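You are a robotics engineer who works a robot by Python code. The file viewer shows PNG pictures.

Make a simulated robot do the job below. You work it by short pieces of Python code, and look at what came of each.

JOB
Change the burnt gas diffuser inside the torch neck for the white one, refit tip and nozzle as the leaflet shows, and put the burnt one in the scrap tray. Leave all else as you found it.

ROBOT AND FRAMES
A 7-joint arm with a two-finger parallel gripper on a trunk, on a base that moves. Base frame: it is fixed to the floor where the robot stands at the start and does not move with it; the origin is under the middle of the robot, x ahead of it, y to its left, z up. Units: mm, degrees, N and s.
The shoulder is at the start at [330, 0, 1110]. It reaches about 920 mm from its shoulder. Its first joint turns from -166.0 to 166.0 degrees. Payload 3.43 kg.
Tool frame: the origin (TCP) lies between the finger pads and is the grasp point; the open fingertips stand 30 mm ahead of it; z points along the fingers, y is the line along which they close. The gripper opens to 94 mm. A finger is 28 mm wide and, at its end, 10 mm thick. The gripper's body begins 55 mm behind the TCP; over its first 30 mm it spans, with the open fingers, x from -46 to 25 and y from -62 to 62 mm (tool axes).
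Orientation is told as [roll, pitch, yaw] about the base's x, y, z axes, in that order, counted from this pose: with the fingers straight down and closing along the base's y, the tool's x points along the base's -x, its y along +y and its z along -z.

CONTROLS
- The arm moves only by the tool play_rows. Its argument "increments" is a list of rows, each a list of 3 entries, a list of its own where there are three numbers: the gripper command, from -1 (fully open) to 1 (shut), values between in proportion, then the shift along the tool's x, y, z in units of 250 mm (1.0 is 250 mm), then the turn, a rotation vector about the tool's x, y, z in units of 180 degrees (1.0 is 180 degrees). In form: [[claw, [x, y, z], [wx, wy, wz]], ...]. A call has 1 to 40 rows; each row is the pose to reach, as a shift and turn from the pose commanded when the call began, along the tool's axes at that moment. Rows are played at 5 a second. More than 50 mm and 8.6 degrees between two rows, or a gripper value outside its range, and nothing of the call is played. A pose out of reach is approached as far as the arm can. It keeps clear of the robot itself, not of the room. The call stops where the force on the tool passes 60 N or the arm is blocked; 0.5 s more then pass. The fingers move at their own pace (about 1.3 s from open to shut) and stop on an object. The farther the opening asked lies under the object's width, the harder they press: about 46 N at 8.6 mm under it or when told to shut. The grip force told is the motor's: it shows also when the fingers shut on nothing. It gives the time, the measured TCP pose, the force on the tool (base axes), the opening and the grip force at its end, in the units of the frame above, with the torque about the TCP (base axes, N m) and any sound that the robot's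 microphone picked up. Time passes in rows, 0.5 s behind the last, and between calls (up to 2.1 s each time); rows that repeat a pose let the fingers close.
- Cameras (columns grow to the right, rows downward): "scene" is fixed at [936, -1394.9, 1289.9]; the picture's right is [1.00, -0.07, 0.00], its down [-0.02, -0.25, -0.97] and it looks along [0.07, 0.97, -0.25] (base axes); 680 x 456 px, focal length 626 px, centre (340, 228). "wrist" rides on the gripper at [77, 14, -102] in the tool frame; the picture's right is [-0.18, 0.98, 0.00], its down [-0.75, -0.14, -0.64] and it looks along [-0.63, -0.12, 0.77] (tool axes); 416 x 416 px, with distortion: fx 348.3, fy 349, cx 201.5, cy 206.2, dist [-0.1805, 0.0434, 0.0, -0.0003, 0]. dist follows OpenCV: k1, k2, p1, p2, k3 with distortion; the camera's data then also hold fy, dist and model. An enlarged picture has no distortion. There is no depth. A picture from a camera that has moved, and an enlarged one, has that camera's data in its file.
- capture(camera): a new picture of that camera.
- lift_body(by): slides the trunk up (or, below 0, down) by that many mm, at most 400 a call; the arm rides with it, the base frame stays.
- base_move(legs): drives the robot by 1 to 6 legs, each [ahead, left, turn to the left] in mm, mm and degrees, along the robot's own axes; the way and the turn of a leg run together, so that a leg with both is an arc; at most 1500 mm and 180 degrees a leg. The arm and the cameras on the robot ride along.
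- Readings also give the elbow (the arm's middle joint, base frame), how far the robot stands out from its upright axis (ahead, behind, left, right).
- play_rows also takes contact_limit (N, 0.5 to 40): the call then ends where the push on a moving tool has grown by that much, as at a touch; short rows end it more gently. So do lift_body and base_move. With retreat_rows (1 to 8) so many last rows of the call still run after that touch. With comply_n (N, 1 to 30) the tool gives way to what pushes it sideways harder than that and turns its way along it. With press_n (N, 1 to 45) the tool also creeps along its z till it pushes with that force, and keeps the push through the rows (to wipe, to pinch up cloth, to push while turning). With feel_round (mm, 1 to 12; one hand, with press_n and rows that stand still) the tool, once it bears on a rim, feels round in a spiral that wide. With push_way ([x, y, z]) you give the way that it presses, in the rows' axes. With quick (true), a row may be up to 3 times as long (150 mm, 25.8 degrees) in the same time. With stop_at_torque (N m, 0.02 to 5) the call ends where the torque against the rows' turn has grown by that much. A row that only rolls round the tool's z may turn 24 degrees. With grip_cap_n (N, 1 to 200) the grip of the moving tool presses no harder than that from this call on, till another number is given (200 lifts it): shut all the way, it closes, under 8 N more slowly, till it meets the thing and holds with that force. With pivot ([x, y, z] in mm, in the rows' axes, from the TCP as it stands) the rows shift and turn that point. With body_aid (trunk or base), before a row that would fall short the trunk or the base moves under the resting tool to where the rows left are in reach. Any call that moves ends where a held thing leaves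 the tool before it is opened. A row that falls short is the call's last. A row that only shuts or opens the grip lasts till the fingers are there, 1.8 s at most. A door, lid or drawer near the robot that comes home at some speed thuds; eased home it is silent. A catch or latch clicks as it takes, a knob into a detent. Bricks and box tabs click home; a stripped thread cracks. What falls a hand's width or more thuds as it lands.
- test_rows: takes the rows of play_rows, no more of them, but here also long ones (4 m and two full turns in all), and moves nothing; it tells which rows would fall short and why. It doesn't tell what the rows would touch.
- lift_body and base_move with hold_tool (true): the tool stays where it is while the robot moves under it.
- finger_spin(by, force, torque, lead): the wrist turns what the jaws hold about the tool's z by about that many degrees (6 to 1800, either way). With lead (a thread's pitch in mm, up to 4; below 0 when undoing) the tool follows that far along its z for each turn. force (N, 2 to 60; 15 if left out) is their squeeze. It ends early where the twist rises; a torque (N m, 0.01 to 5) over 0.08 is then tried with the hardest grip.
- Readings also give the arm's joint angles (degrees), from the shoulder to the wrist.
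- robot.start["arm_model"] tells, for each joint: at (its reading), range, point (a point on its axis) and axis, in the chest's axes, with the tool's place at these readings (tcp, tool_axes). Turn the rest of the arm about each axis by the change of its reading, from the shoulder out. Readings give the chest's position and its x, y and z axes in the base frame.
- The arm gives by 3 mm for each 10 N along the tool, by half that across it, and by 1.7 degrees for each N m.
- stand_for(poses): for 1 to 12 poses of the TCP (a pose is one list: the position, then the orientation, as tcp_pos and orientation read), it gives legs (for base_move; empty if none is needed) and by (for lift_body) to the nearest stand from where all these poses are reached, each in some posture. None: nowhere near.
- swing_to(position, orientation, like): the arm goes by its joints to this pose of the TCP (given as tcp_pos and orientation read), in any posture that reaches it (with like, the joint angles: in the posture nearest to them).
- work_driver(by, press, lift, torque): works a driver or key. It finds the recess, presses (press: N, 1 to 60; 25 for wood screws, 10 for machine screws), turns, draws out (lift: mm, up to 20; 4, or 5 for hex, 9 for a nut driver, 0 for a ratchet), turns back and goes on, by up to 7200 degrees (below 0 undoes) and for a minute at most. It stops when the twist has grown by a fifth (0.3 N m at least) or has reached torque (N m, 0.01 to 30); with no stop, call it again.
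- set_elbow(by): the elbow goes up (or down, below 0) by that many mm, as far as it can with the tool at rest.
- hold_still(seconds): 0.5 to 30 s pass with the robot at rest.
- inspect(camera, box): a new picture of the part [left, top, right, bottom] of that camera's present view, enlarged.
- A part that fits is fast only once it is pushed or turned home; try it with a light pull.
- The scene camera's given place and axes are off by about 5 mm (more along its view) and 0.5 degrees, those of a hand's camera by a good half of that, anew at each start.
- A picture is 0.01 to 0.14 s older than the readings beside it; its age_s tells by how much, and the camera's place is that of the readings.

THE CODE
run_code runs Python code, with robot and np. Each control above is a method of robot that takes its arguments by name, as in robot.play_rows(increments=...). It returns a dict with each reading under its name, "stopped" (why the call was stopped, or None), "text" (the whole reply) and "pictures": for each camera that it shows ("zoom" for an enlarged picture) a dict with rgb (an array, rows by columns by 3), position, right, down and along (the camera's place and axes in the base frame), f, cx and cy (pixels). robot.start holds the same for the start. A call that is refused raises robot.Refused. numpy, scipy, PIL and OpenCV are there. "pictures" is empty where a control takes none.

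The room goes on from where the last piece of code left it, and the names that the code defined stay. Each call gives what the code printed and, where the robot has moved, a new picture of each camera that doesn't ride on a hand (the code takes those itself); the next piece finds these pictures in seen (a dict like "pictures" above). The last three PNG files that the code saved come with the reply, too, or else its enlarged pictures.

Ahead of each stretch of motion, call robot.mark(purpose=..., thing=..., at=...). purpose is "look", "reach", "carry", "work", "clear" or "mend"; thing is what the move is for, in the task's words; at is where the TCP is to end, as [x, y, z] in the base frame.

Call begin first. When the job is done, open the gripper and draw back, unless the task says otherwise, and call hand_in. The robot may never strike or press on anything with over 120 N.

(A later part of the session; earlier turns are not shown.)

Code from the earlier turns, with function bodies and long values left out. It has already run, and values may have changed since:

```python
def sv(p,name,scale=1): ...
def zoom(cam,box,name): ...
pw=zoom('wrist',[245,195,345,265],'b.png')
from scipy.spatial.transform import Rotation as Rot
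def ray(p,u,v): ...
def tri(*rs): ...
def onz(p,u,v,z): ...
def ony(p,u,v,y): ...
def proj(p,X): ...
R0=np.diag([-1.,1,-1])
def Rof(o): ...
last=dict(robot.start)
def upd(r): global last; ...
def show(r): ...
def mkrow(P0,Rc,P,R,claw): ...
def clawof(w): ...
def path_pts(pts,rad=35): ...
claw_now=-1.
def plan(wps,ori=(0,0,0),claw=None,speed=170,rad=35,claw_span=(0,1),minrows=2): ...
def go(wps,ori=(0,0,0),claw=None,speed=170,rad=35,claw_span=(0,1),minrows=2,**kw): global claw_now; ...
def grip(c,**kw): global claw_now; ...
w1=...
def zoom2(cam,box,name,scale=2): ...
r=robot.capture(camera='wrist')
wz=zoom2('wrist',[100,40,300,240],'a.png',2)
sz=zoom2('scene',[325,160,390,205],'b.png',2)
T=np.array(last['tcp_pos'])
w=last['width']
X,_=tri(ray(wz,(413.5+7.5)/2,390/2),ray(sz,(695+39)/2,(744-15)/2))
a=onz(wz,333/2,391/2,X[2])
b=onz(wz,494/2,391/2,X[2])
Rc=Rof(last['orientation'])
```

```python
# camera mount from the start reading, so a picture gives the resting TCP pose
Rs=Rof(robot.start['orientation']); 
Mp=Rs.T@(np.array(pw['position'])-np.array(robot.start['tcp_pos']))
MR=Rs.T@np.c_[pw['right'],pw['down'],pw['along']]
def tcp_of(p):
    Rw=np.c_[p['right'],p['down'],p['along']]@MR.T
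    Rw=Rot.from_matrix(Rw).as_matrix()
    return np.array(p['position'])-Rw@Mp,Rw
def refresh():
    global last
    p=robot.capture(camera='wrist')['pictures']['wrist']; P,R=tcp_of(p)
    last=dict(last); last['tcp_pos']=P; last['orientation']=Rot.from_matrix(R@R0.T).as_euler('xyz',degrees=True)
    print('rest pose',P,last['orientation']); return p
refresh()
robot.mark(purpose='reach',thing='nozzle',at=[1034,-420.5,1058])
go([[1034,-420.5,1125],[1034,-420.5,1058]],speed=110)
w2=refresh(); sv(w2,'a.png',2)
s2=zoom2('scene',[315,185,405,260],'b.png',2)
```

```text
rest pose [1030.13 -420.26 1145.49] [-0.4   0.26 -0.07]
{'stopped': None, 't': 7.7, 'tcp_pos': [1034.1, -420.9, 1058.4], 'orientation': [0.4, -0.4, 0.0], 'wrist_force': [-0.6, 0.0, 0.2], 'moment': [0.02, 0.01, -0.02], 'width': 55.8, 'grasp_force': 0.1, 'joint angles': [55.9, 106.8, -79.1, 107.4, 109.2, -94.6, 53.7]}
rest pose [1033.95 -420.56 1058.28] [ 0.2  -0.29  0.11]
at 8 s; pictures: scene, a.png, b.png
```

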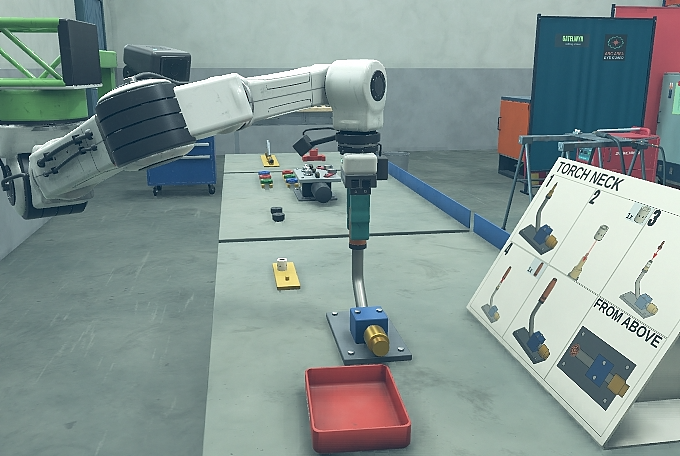

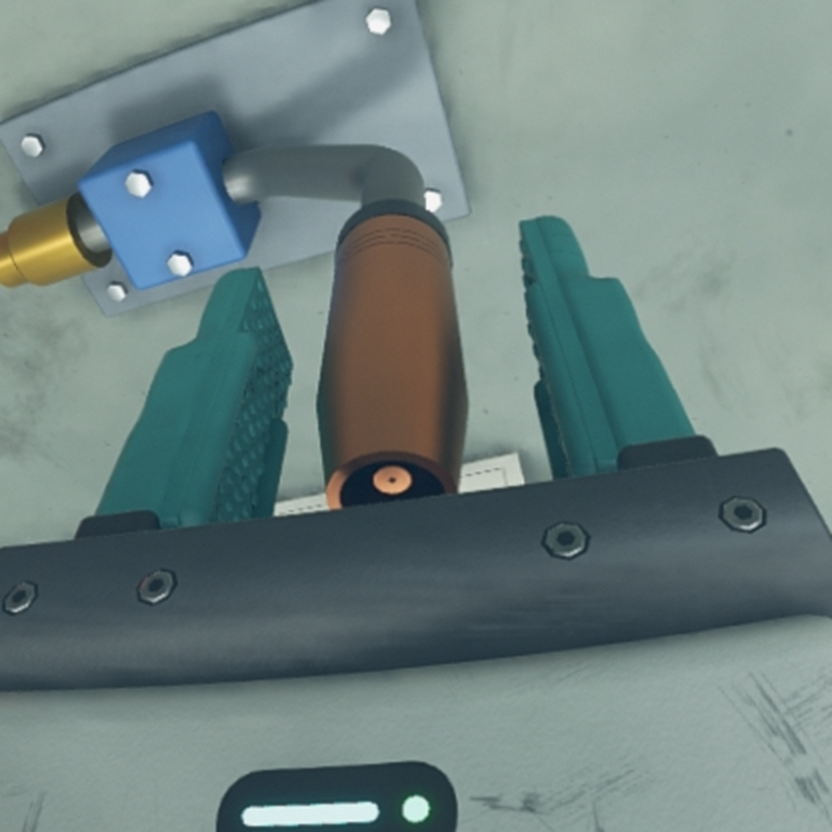

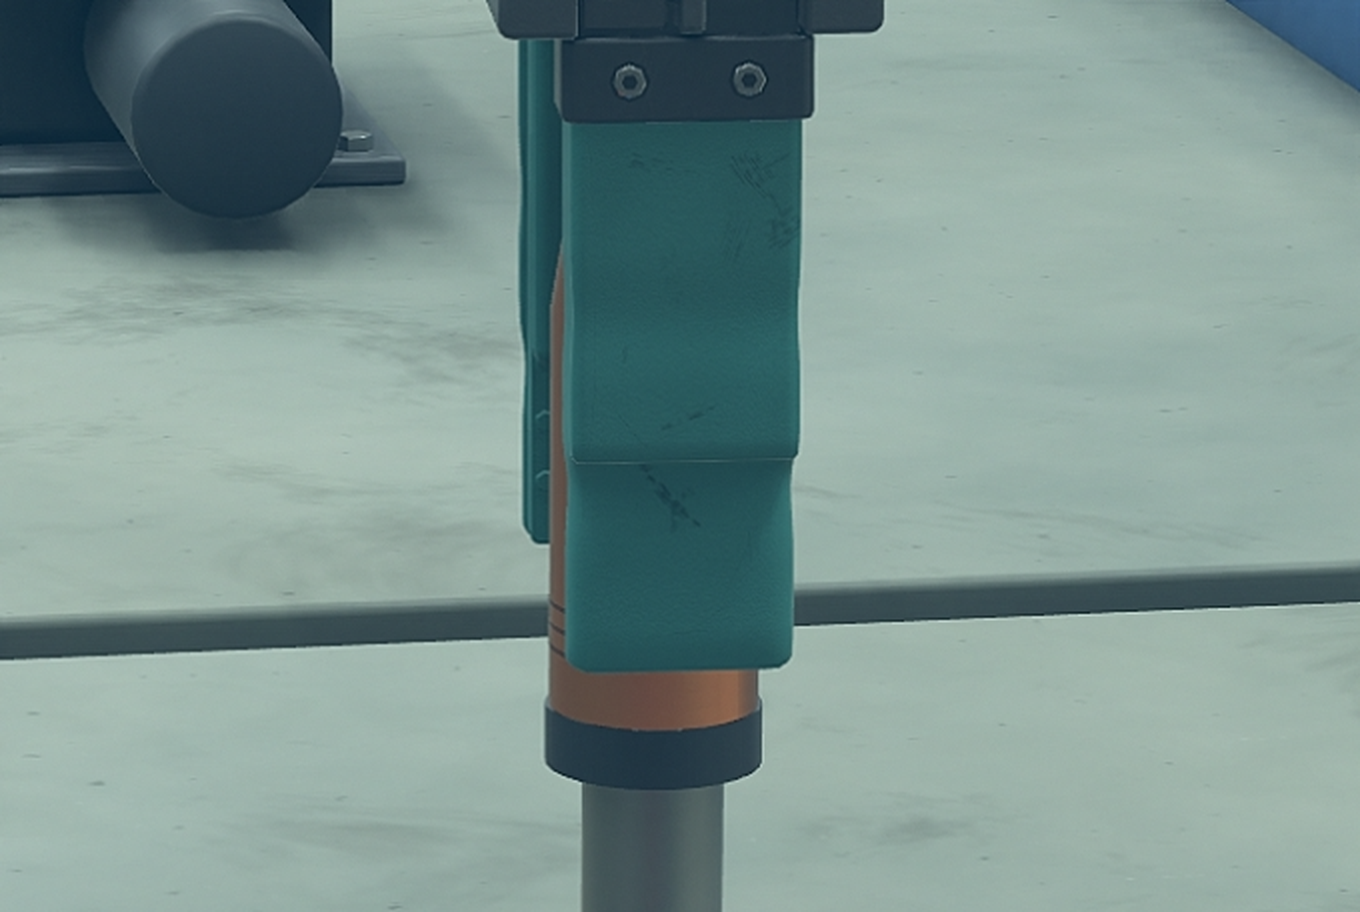

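```python
cmdP=np.array([1034.0,-420.7,1058.3]); cmdO=np.array([0.26,-0.22,0.07])
def sync():
    global cmdP,cmdO
    p=refresh(); cmdP=np.array(last['tcp_pos']); return p
def go(wps,ori=(0,0,0),claw=None,speed=170,rad=35,claw_span=(0,1),minrows=2,extra=0,**kw):
    global claw_now,last,cmdP,cmdO
    last=dict(last); last['tcp_pos']=cmdP; last['orientation']=cmdO
    rows,c1=plan(wps,ori,claw,speed,rad,claw_span,minrows)
    rows+= [rows[-1]]*extra
    r=upd(robot.play_rows(increments=rows,**kw)); claw_now=c1; show(r)
    for l in r['text'].split('\n'):
        if not l.startswith(('t:','tcp_pos','orientation','wrist_force','moment','width','grasp_force','joint angles','elbow','trunk','robot x','stands','chest')): print('  >',l)
    if r['stopped']: cmdP=np.array(r['tcp_pos'],float)
    else: cmdP=np.array(wps[-1],float)
    if ori is not None: cmdO=np.array(ori,float)
    return r
robot.mark(purpose='reach',thing='nozzle',at=[1034,-421.2,1058])
r=go([[1034,-421.2,1058]],claw=1,claw_span=(0,0.01),minrows=4)
w3=refresh(); sv(w3,'a.png',2)
```

```text
{'stopped': None, 't': 8.9, 'tcp_pos': [1033.6, -421.3, 1060.4], 'orientation': [0.3, -0.4, 0.0], 'wrist_force': [-1.4, -0.7, 1.4], 'moment': [-0.03, 0.0, -0.03], 'width': 27.3, 'grasp_force': 45.9, 'joint angles': [55.9, 106.7, -79.1, 107.2, 109.1, -94.7, 53.6]}
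  > joints allow a turn about the tool's z of: [100.0, -230.0]
rest pose [1034.97 -421.56 1058.76] [ 0.09 -0.26  0.03]
at 9 s; pictures: scene, a.png
```

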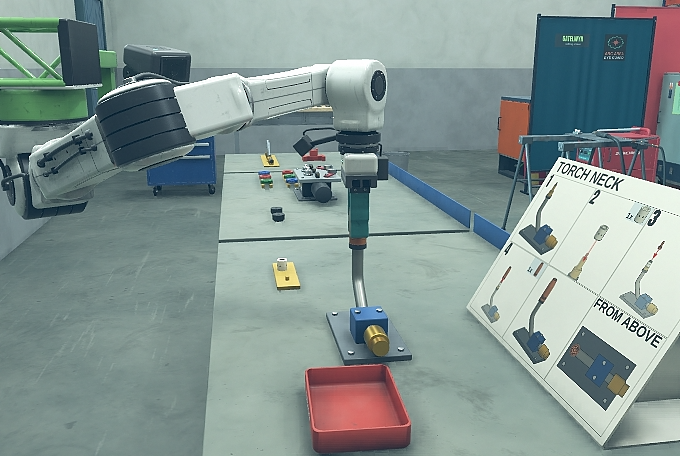

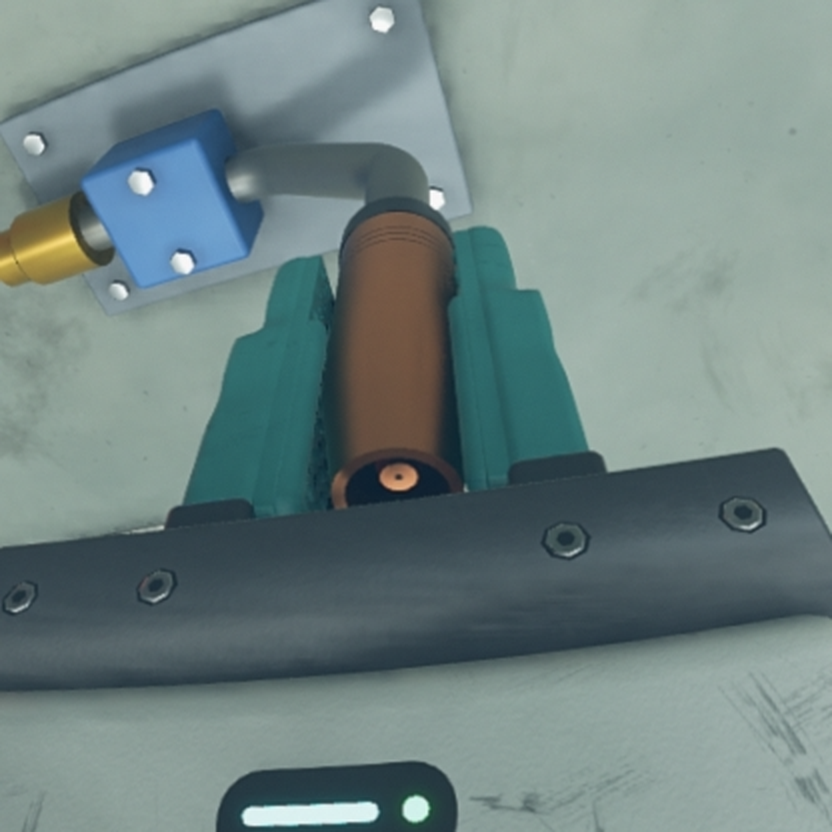

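```python
wn_ref=zoom2('wrist',[130,80,280,260],'ref_nozzle_w.png',2)
sn_ref=zoom2('scene',[325,215,395,262],'ref_nozzle_s.png',2)
robot.mark(purpose='work',thing='nozzle',at=[1034,-421.2,1086])
r=go([[1034,-421.2,1086]],speed=30,contact_limit=35)
w4=refresh(); sv(w4,'a.png',2)
s4=zoom2('scene',[315,185,405,260],'b.png',1)
```

```text
{'stopped': None, 't': 10.8, 'tcp_pos': [1032.5, -420.6, 1087.0], 'orientation': [0.3, 0.0, 0.3], 'wrist_force': [-0.8, 0.2, -0.9], 'moment': [0.04, 0.02, 0.0], 'width': 27.3, 'grasp_force': 46.3, 'joint angles': [55.6, 108.9, -77.1, 104.9, 111.7, -96.7, 52.7]}
  > joints allow a turn about the tool's z of: [80.0, -230.0]
  > heard: pop
rest pose [1033.95 -420.62 1086.71] [ 0.22 -0.02  0.04]
at 11 s; pictures: scene, ref_nozzle_s.png, a.png, b.png
```

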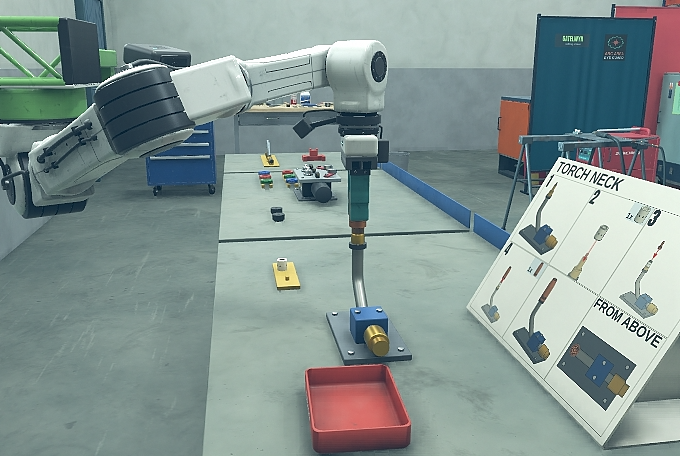

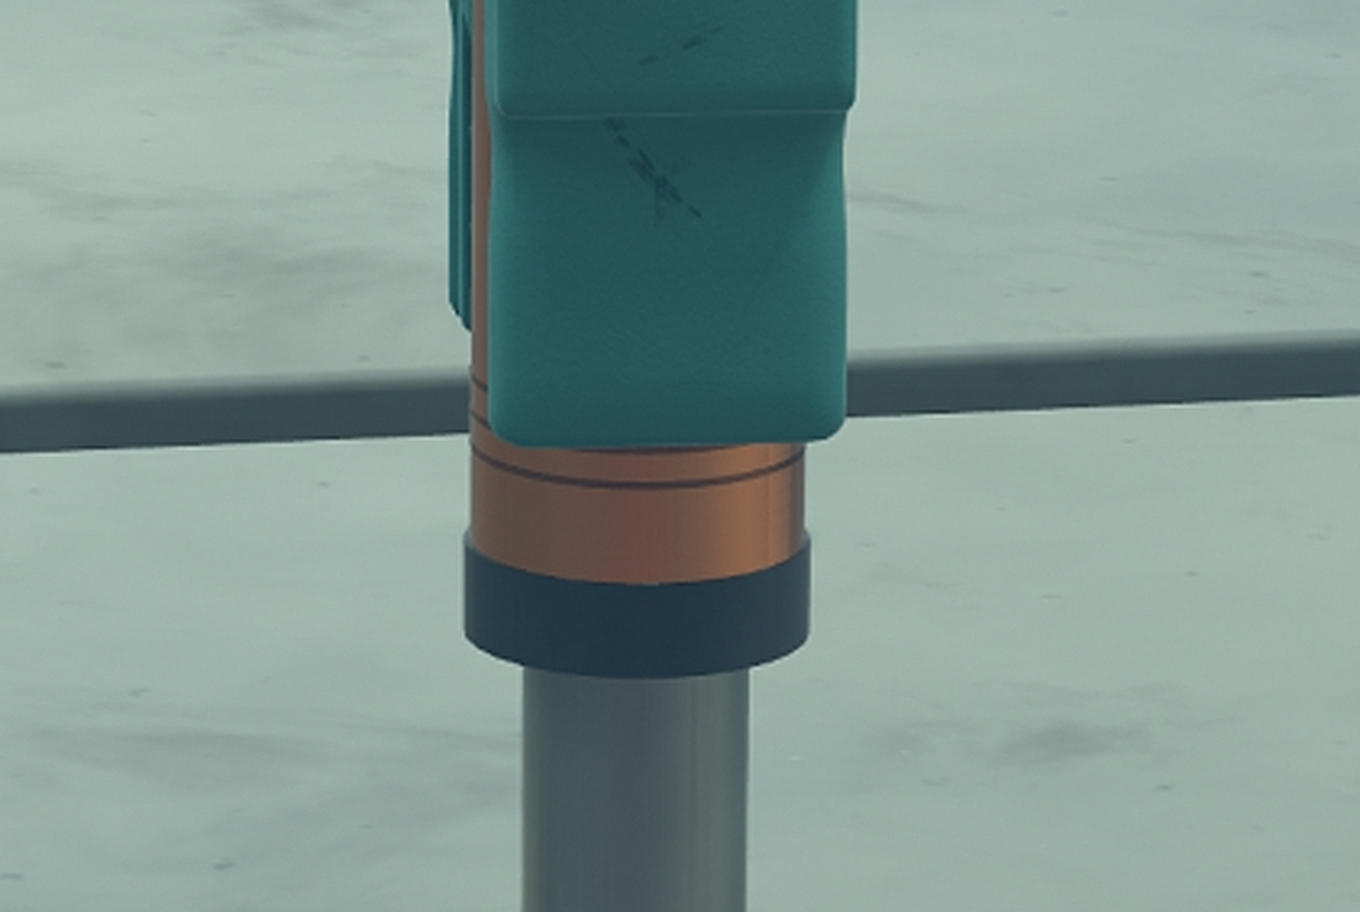

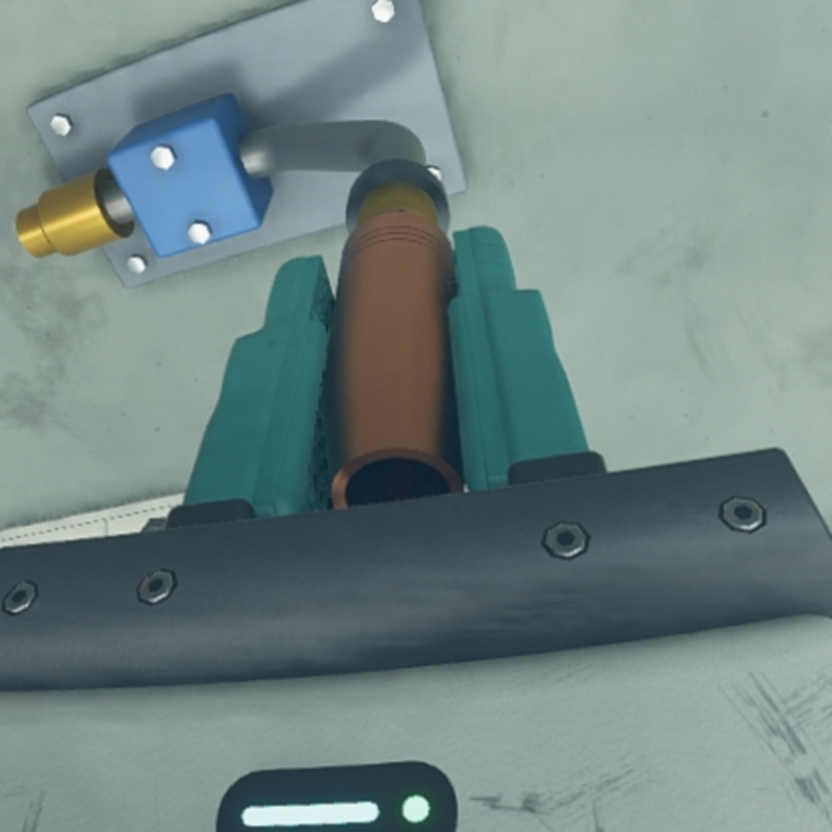

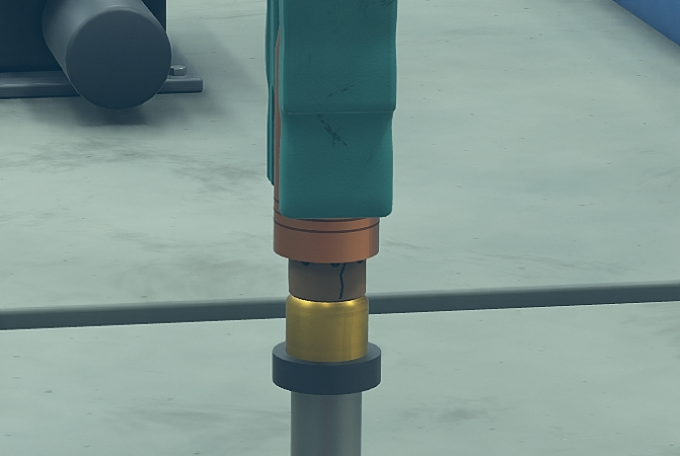

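```python
AX=np.array([1034.,-421.2]); NP=np.array([1005.,-255.])
robot.mark(purpose='carry',thing='nozzle',at=[1005,-255,924])
r=go([[*AX,1162],[*NP,1120],[*NP,938]],speed=150,rad=[22,90])
w5=refresh(); sv(w5,'a.png',2)
s5=zoom2('scene',[325,190,395,255],'b.png',2)
s6=zoom2('scene',[300,240,380,300],'c.png',1)
```

```text
{'stopped': None, 't': 14.9, 'tcp_pos': [1004.8, -254.8, 938.9], 'orientation': [0.3, 0.0, 0.3], 'wrist_force': [-0.5, -0.3, -0.9], 'moment': [-0.01, 0.01, 0.0], 'width': 27.3, 'grasp_force': 46.4, 'joint angles': [39.1, 99.8, -91.3, 118.0, 98.0, -84.0, 78.2]}
  > joints allow a turn about the tool's z of: [90.0, -250.0]
rest pose [1004.36 -255.11  938.96] [0.21 0.09 0.06]
at 15 s; pictures: scene, a.png, b.png, c.png
```

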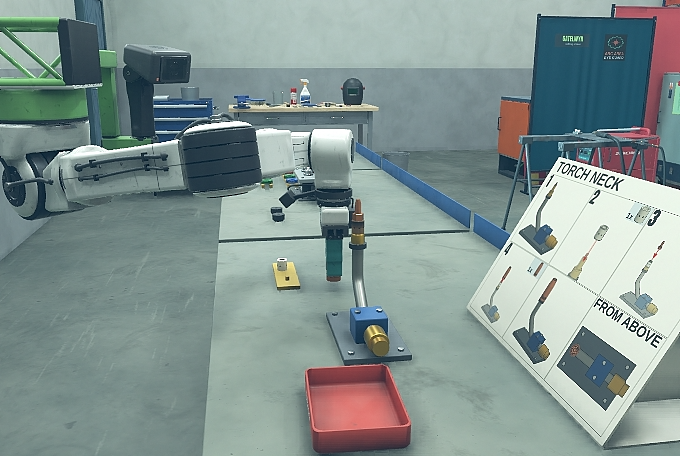

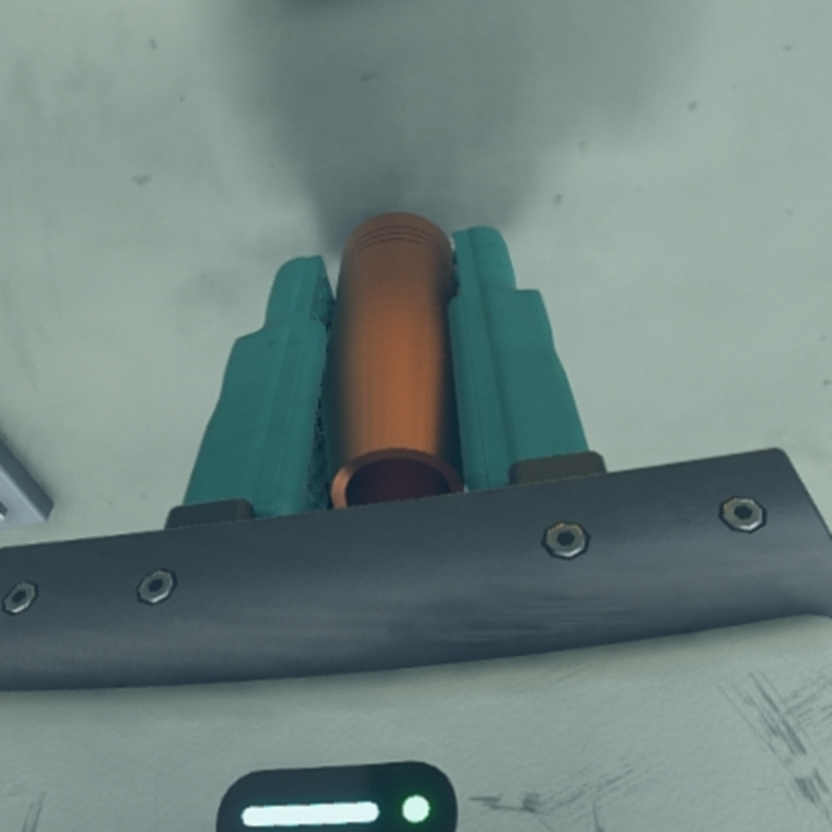

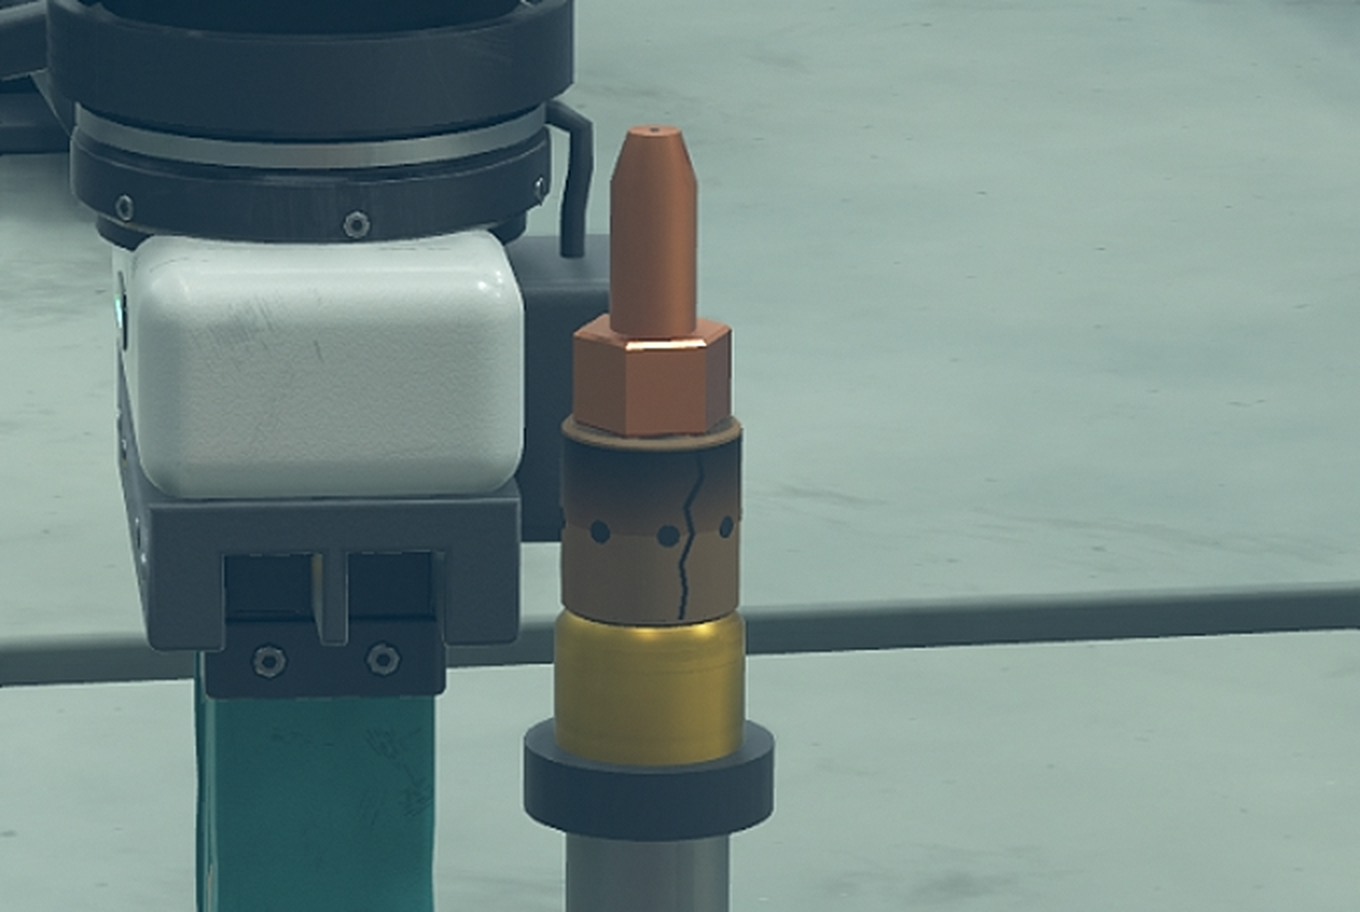

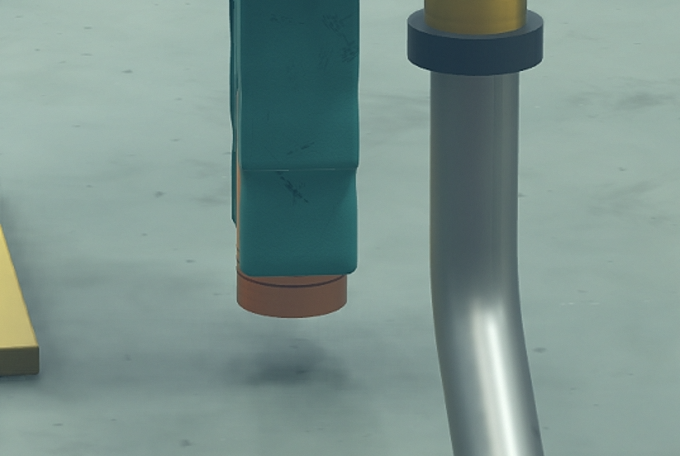

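```python
r=go([[*NP,914]],speed=14,contact_limit=3.5)
print(r['text'])
w6=refresh()
s6=zoom2('scene',[300,240,380,300],'c.png',1)
for nm,uv in dict(top=(655,131),coneL=(611,181),coneR=(698,181),hexTL=(573,334),hexTR=(732,326),hexBL=(573,420),hexBR=(731,414),dTL=(561,430),dTR=(743,426),dBL=(562,603),dBR=(740,600),brL=(555,742),brR=(743,739),colL=(524,738),colR=(775,735)).items():
    print(nm,ony(s5,uv[0]/2,uv[1]/2,AX[1])+[3.3,0,1.1])
```

```text
{'stopped': "stopped in row 9: the force on the tool changed by as much as was asked; the commanded pose now lies on the row's line, as far along as the tool got", 't': 17.3, 'tcp_pos': [1005.1, -254.5, 924.0], 'orientation': [0.3, 0.0, 0.3], 'wrist_force': [-0.5, 0.1, -1.2], 'moment': [0.01, 0.0, 0.0], 'width': 27.3, 'grasp_force': 45.8, 'joint angles': [39.0, 98.3, -92.8, 118.1, 96.0, -83.4, 78.4]}
  > joints allow a turn about the tool's z of: [90.0, -250.0]
  > stopped in row 9: the force on the tool changed by as much as was asked; the commanded pose now lies on the row's line, as far along as the tool got
t: 17.3
tcp_pos: [1005.1, -254.5, 924.0]
orientation: [0.3, 0.0, 0.3]
wrist_force: [-0.5, 0.1, -1.2]
moment: [0.01, 0.0, 0.0]
width: 27.3
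grasp_force: 45.8
joint angles: [39.0, 98.3, -92.8, 118.1, 96.0, -83.4, 78.4]
elbow: [841.4, -555.2, 1161.1]
joints allow a turn about the tool's z of: [90.0, -250.0]
trunk travel left (down, up): [-305.0, 305.0]
robot x, y, heading: [201.7, -353.7, -0.1]
stands out: [850.0, 450.0, 326.0, 324.0]
chest position: [531.9, -353.7, 1109.2]
chest axes: [[1.0, -0.0015, -0.0003], [0.0015, 1.0, 0.0], [0.0003, 0.0, 1.0]]
stopped in row 9: the force on the tool changed by as much as was asked; the commanded pose now lies on the row's line, as far along as the tool got
rest pose [1003.97 -254.33  923.75] [0.16 0.03 0.12]
top [1033.97 -421.2  1087.06]
coneL [1028.99 -421.2  1081.34]
coneR [1038.93 -421.2  1081.19]
hexTL [1024.75 -421.2  1063.55]
hexTR [1042.97 -421.2  1064.2 ]
hexBL [1024.8  -421.2  1053.45]
hexBR [1042.96 -421.2  1053.86]
dTL [1023.43 -421.2  1052.29]
dTR [1044.35 -421.2  1052.42]
dBL [1023.64 -421.2  1031.81]
dBR [1044.21 -421.2  1031.8 ]
brL [1022.9  -421.2  1015.21]
brR [1044.72 -421.2  1015.16]
colL [1019.31 -421.2  1015.76]
colR [1048.43 -421.2  1015.57]
at 17 s; pictures: scene, c.png
```

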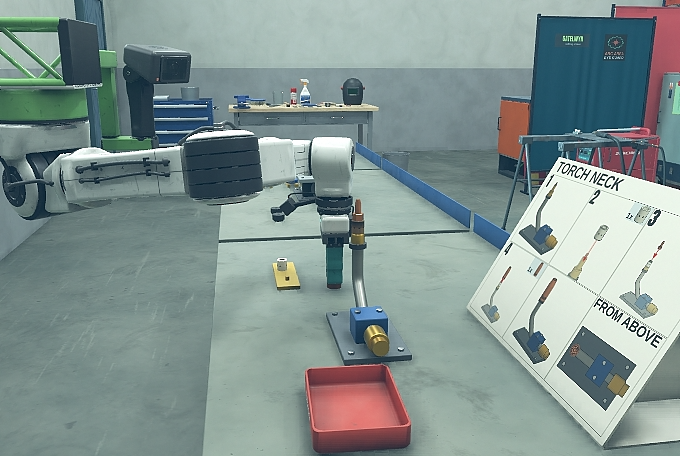

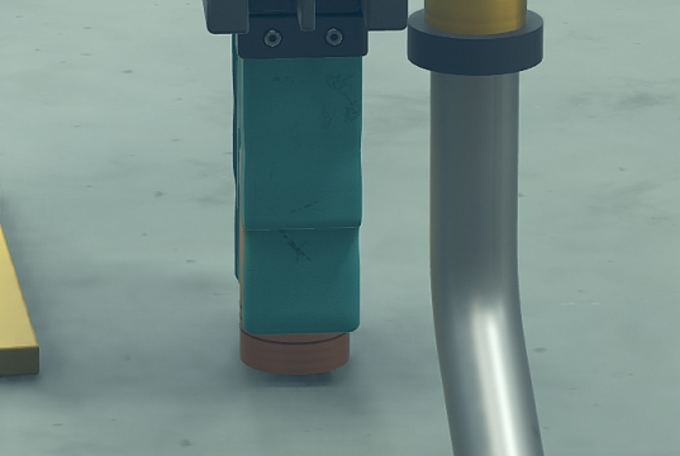

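```python
cmdP=np.array([*NP,923.8]); NZ=923.8
robot.mark(purpose='clear',thing='nozzle',at=[1005,-255,1010])
r=grip(clawof(42))
s7=zoom2('scene',[300,240,380,300],'c.png',1)
robot.mark(purpose='reach',thing='tip',at=[1034,-421.2,1085.5])
r=go([[*NP,1130],[*AX,1150],[*AX,1100]],ori=(0,0,5.3),speed=170,rad=[125,28])
w7=zoom2('wrist',[130,70,280,220],'a.png',2)
s8=zoom2('scene',[325,190,395,255],'b.png',2)
```

```text
{'stopped': None, 't': 18.1, 'tcp_pos': [1005.3, -254.5, 923.6], 'orientation': [0.2, 0.0, 0.3], 'wrist_force': [0.3, 0.0, -1.0], 'moment': [0.02, 0.02, 0.02], 'width': 42.3, 'grasp_force': 0.0, 'joint angles': [38.9, 98.3, -92.8, 118.0, 96.0, -83.4, 78.4]}
{'stopped': None, 't': 21.7, 'tcp_pos': [1035.2, -422.1, 1098.8], 'orientation': [0.2, 0.0, 5.1], 'wrist_force': [0.7, -0.8, 0.1], 'moment': [0.0, -0.01, 0.02], 'width': 42.3, 'grasp_force': 0.1, 'joint angles': [54.4, 106.5, -73.2, 103.5, 110.5, -101.7, 48.5]}
  > joints allow a turn about the tool's z of: [100.0, -220.0]
at 22 s; pictures: scene, c.png, a.png, b.png
```

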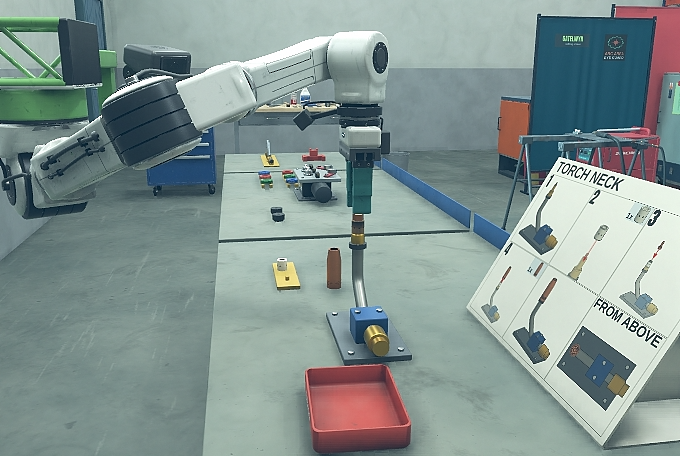

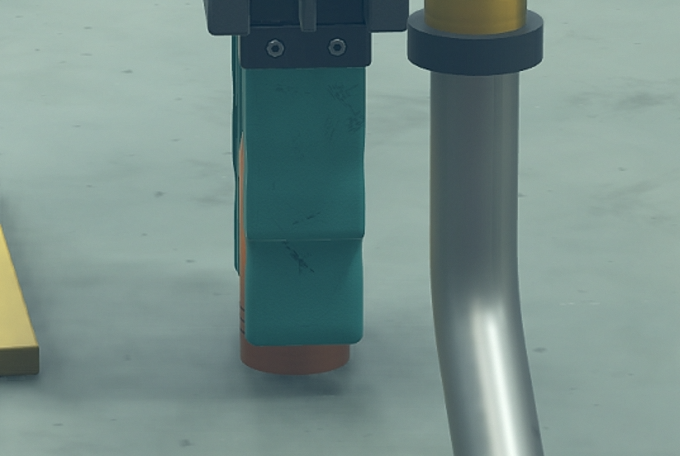

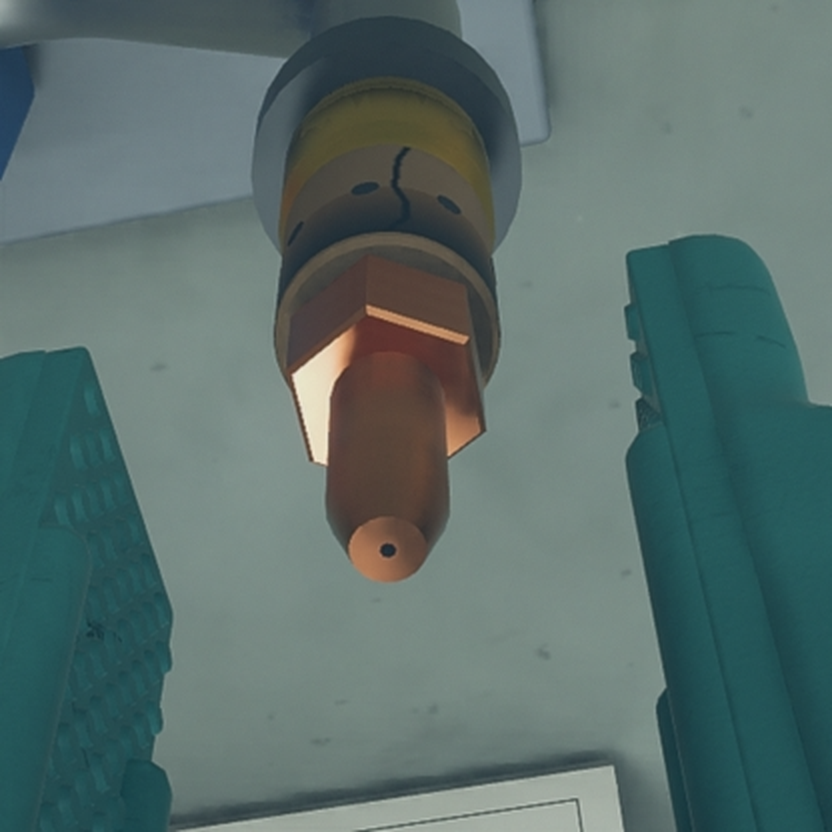

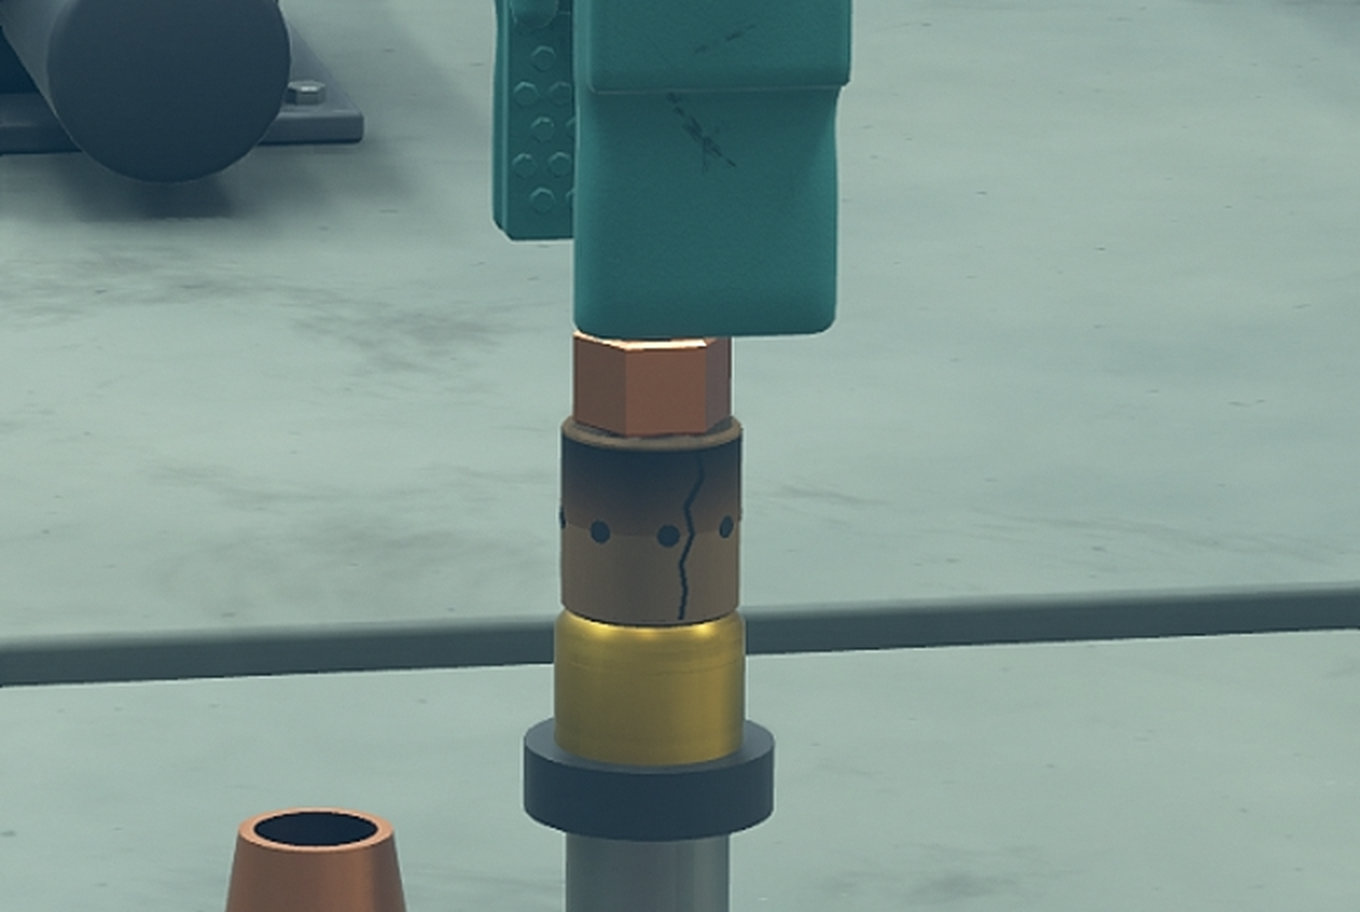

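```python
def toolcam(p,dp=np.zeros(3),dr=np.zeros(3)):
    q=dict(p); R=Rot.from_rotvec(dr,degrees=True).as_matrix()@MR
    q['position']=Mp+dp; q['right'],q['down'],q['along']=R[:,0],R[:,1],R[:,2]; return q
print(Mp)
from scipy.optimize import least_squares
# (picture, pixel(2x), point in tool frame or callable)
def Tl(X,P,o): return Rof(o).T@(np.array(X)-np.array(P))
def resid(x):
    dp,dr=x[:3],x[3:6]; fx,fg,fz=x[6:9]; tip=np.array([1034,-421.2,1087.06])+x[9:12]; e1=x[12:15]; e2=x[15:18]; e3=x[18:21]
    out=[]
    def add(p,uv,X,s): out.extend((proj(toolcam(p,dp,dr),X)*2-uv)/s)
    for p,w,l,rr,s in [(wz,55.8,(135,404),(655,313),1.5),(w7,42.3,(88,348),(626,252),2),(w3,27.3,(322,256),(453,232),1.5)]:
        add(p,l,[14+fx,-w/2-fg,30+fz],s); add(p,rr,[14+fx,w/2+fg,30+fz],s)
    add(wz,(205,600),[-14-fx,-55.8/2-fg,30+fz],np.array([2,8])); add(w7,(173,620),[-14-fx,-42.3/2-fg,30+fz],np.array([2,10]))
    add(wz,(413.5,379),Tl(tip,np.array([1030.2,-420,1145.7])+e1,[-.1,.1,0]),1.5)
    add(w3,(398,477),Tl(tip,np.array([1034,-421.2,1058.9])+e2,[.2,-.2,0]),1)
    add(w7,(388,550),Tl(tip,np.array([1034.8,-421.9,1099.2])+e3,[.2,0,5.2]),1.5)
    out.extend(dp/3);out.extend(dr/0.3);out.extend([fx/1,fg/.7,fz/1]);out.extend(x[9:12]/0.2);out.extend(e1/[.4,.7,.4]);out.extend(e2/[.3,.1,.4]);out.extend(e3/[.3,.8,.3])
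    return np.array(out)
f=least_squares(resid,np.zeros(21)); print(f.x,f.cost); print(f.fun[:22])
DP,DR=f.x[:3],f.x[3:6]
def tz(p,u,v,z): return onz(toolcam(p,DP,DR),u/2,v/2,z)
print('tip top in tool',tz(w7,388,550,1099.2-1087.06))
hx=[tz(w7,*uv,1099.2-1063.9) for uv in [(367,307),(470,338),(486,432),(309,462),(291,372)]];print(np.array(hx))
print((hx[1]+hx[3])/2,(hx[2]+hx[4])/2)
refresh();
```

```text
[  76.9    14.47 -101.87]
[ 1.42  0.97 -4.99 -0.07  0.2   0.11 -0.6   0.6  -0.96 -0.04  0.01 -0.06
 -0.14 -0.29 -0.06  0.19  0.    0.34 -0.02  0.22 -0.02] 4.750171330275932
[ 0.46  0.17 -0.09  0.08 -0.66 -0.39  0.18  0.25 -0.02 -0.66 -0.18  0.17
  0.03 -0.2   0.24 -0.56 -0.15 -0.16  0.07  0.47  0.04 -0.04]
tip top in tool [ 0.8   0.51 12.14]
[[ 9.63  0.41 35.3 ]
 [ 5.25  8.34 35.3 ]
 [-3.86  8.28 35.3 ]
 [-3.92 -7.48 35.3 ]
 [ 4.96 -7.1  35.3 ]]
[ 0.66  0.43 35.3 ] [ 0.55  0.59 35.3 ]
rest pose [1034.25 -421.6  1098.71] [0.08 0.3  5.16]
at 22 s; pictures: none, as the robot has not moved
```

```python
cmdP=np.array([1034.7,-421.65,1099.2]); cmdO=np.array([0.15,0.1,5.2])
r=go([[*AX,1085.5]],ori=(0,0,5.3),claw=clawof(25),speed=30)
w8=zoom2('wrist',[130,70,280,220],'a.png',2)
s8=zoom2('scene',[325,190,395,255],'b.png',2)
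```

```text
{'stopped': None, 't': 22.7, 'tcp_pos': [1034.0, -420.2, 1085.3], 'orientation': [0.1, -0.3, 5.5], 'wrist_force': [-0.4, -0.7, -0.6], 'moment': [0.0, -0.02, 0.01], 'width': 25.5, 'grasp_force': 0.0, 'joint angles': [54.8, 105.2, -74.0, 105.3, 109.0, -100.6, 48.8]}
  > joints allow a turn about the tool's z of: [120.0, -220.0]
at 23 s; pictures: scene, a.png, b.png
```

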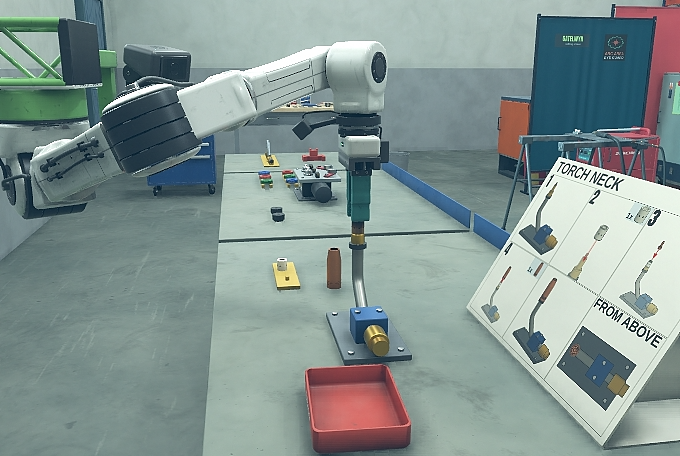

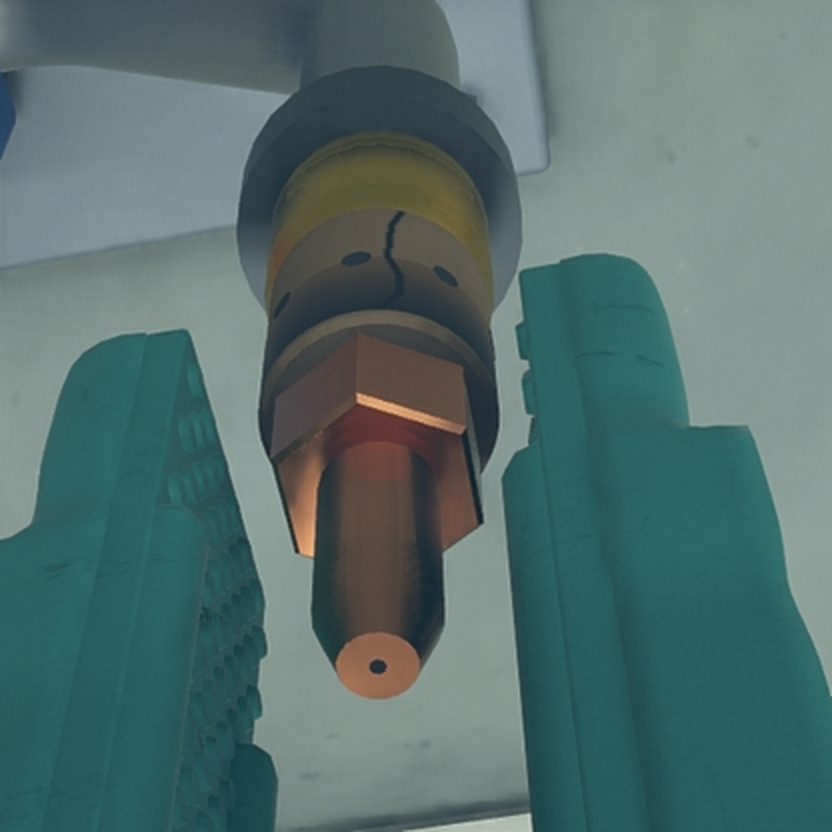

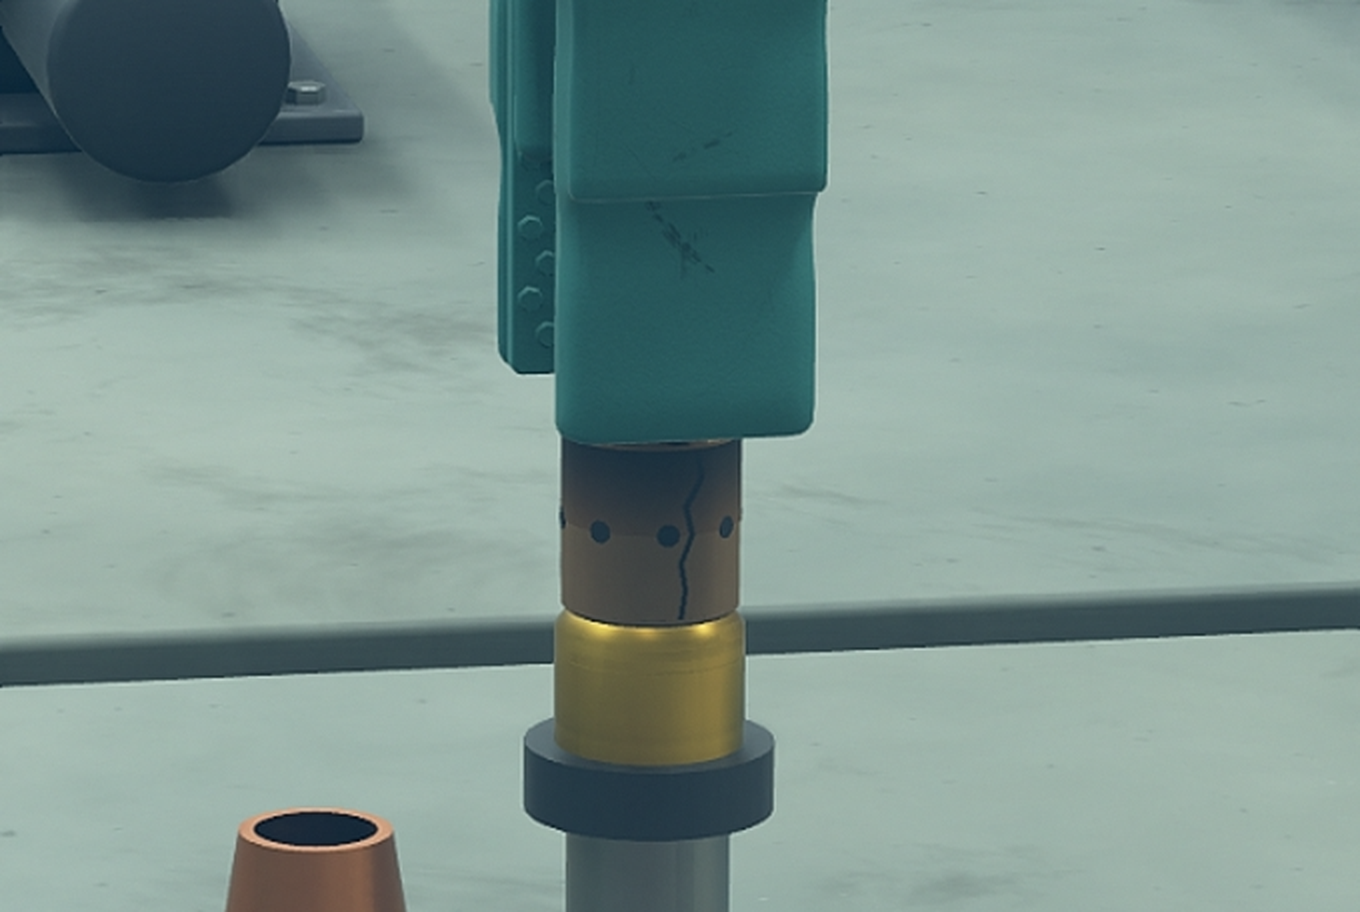

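```python
print('tip top in tool',tz(w8,378,667,1085.5-1087.06))
robot.mark(purpose='work',thing='tip',at=[1034,-421.2,1087])
r=upd(robot.finger_spin(by=-360,force=25,torque=1.0,lead=-1.25)); print(r['text'])
w9=zoom2('wrist',[130,70,280,220],'a.png',2)
s9=zoom2('scene',[325,190,395,255],'b.png',2)
```

```text
tip top in tool [ 0.14 -0.32 -1.56]
t: 38.2
tcp_pos: [1034.5, -422.2, 1087.4]
orientation: [-0.1, 0.3, -174.2]
wrist_force: [0.8, -0.3, -0.1]
mean force: [0.67, -0.11, 0.29]
moment: [0.0, 0.02, 0.0]
width: 25.4
grasp_force: 0.1
joint angles: [50.6, 93.3, -62.8, 105.4, 101.0, -114.9, -127.8]
elbow: [792.3, -619.2, 1145.2]
trunk travel left (down, up): [-302.0, 308.0]
robot x, y, heading: [201.7, -353.7, -0.1]
stands out: [938.0, 450.0, 326.0, 344.0]
chest position: [530.8, -353.7, 1107.0]
chest axes: [[1.0, -0.0015, -0.0002], [0.0015, 1.0, 0.0], [0.0002, 0.0, 1.0]]
fingers rolled: -360.0
strokes: 3
at 38 s; pictures: scene, a.png, b.png
```

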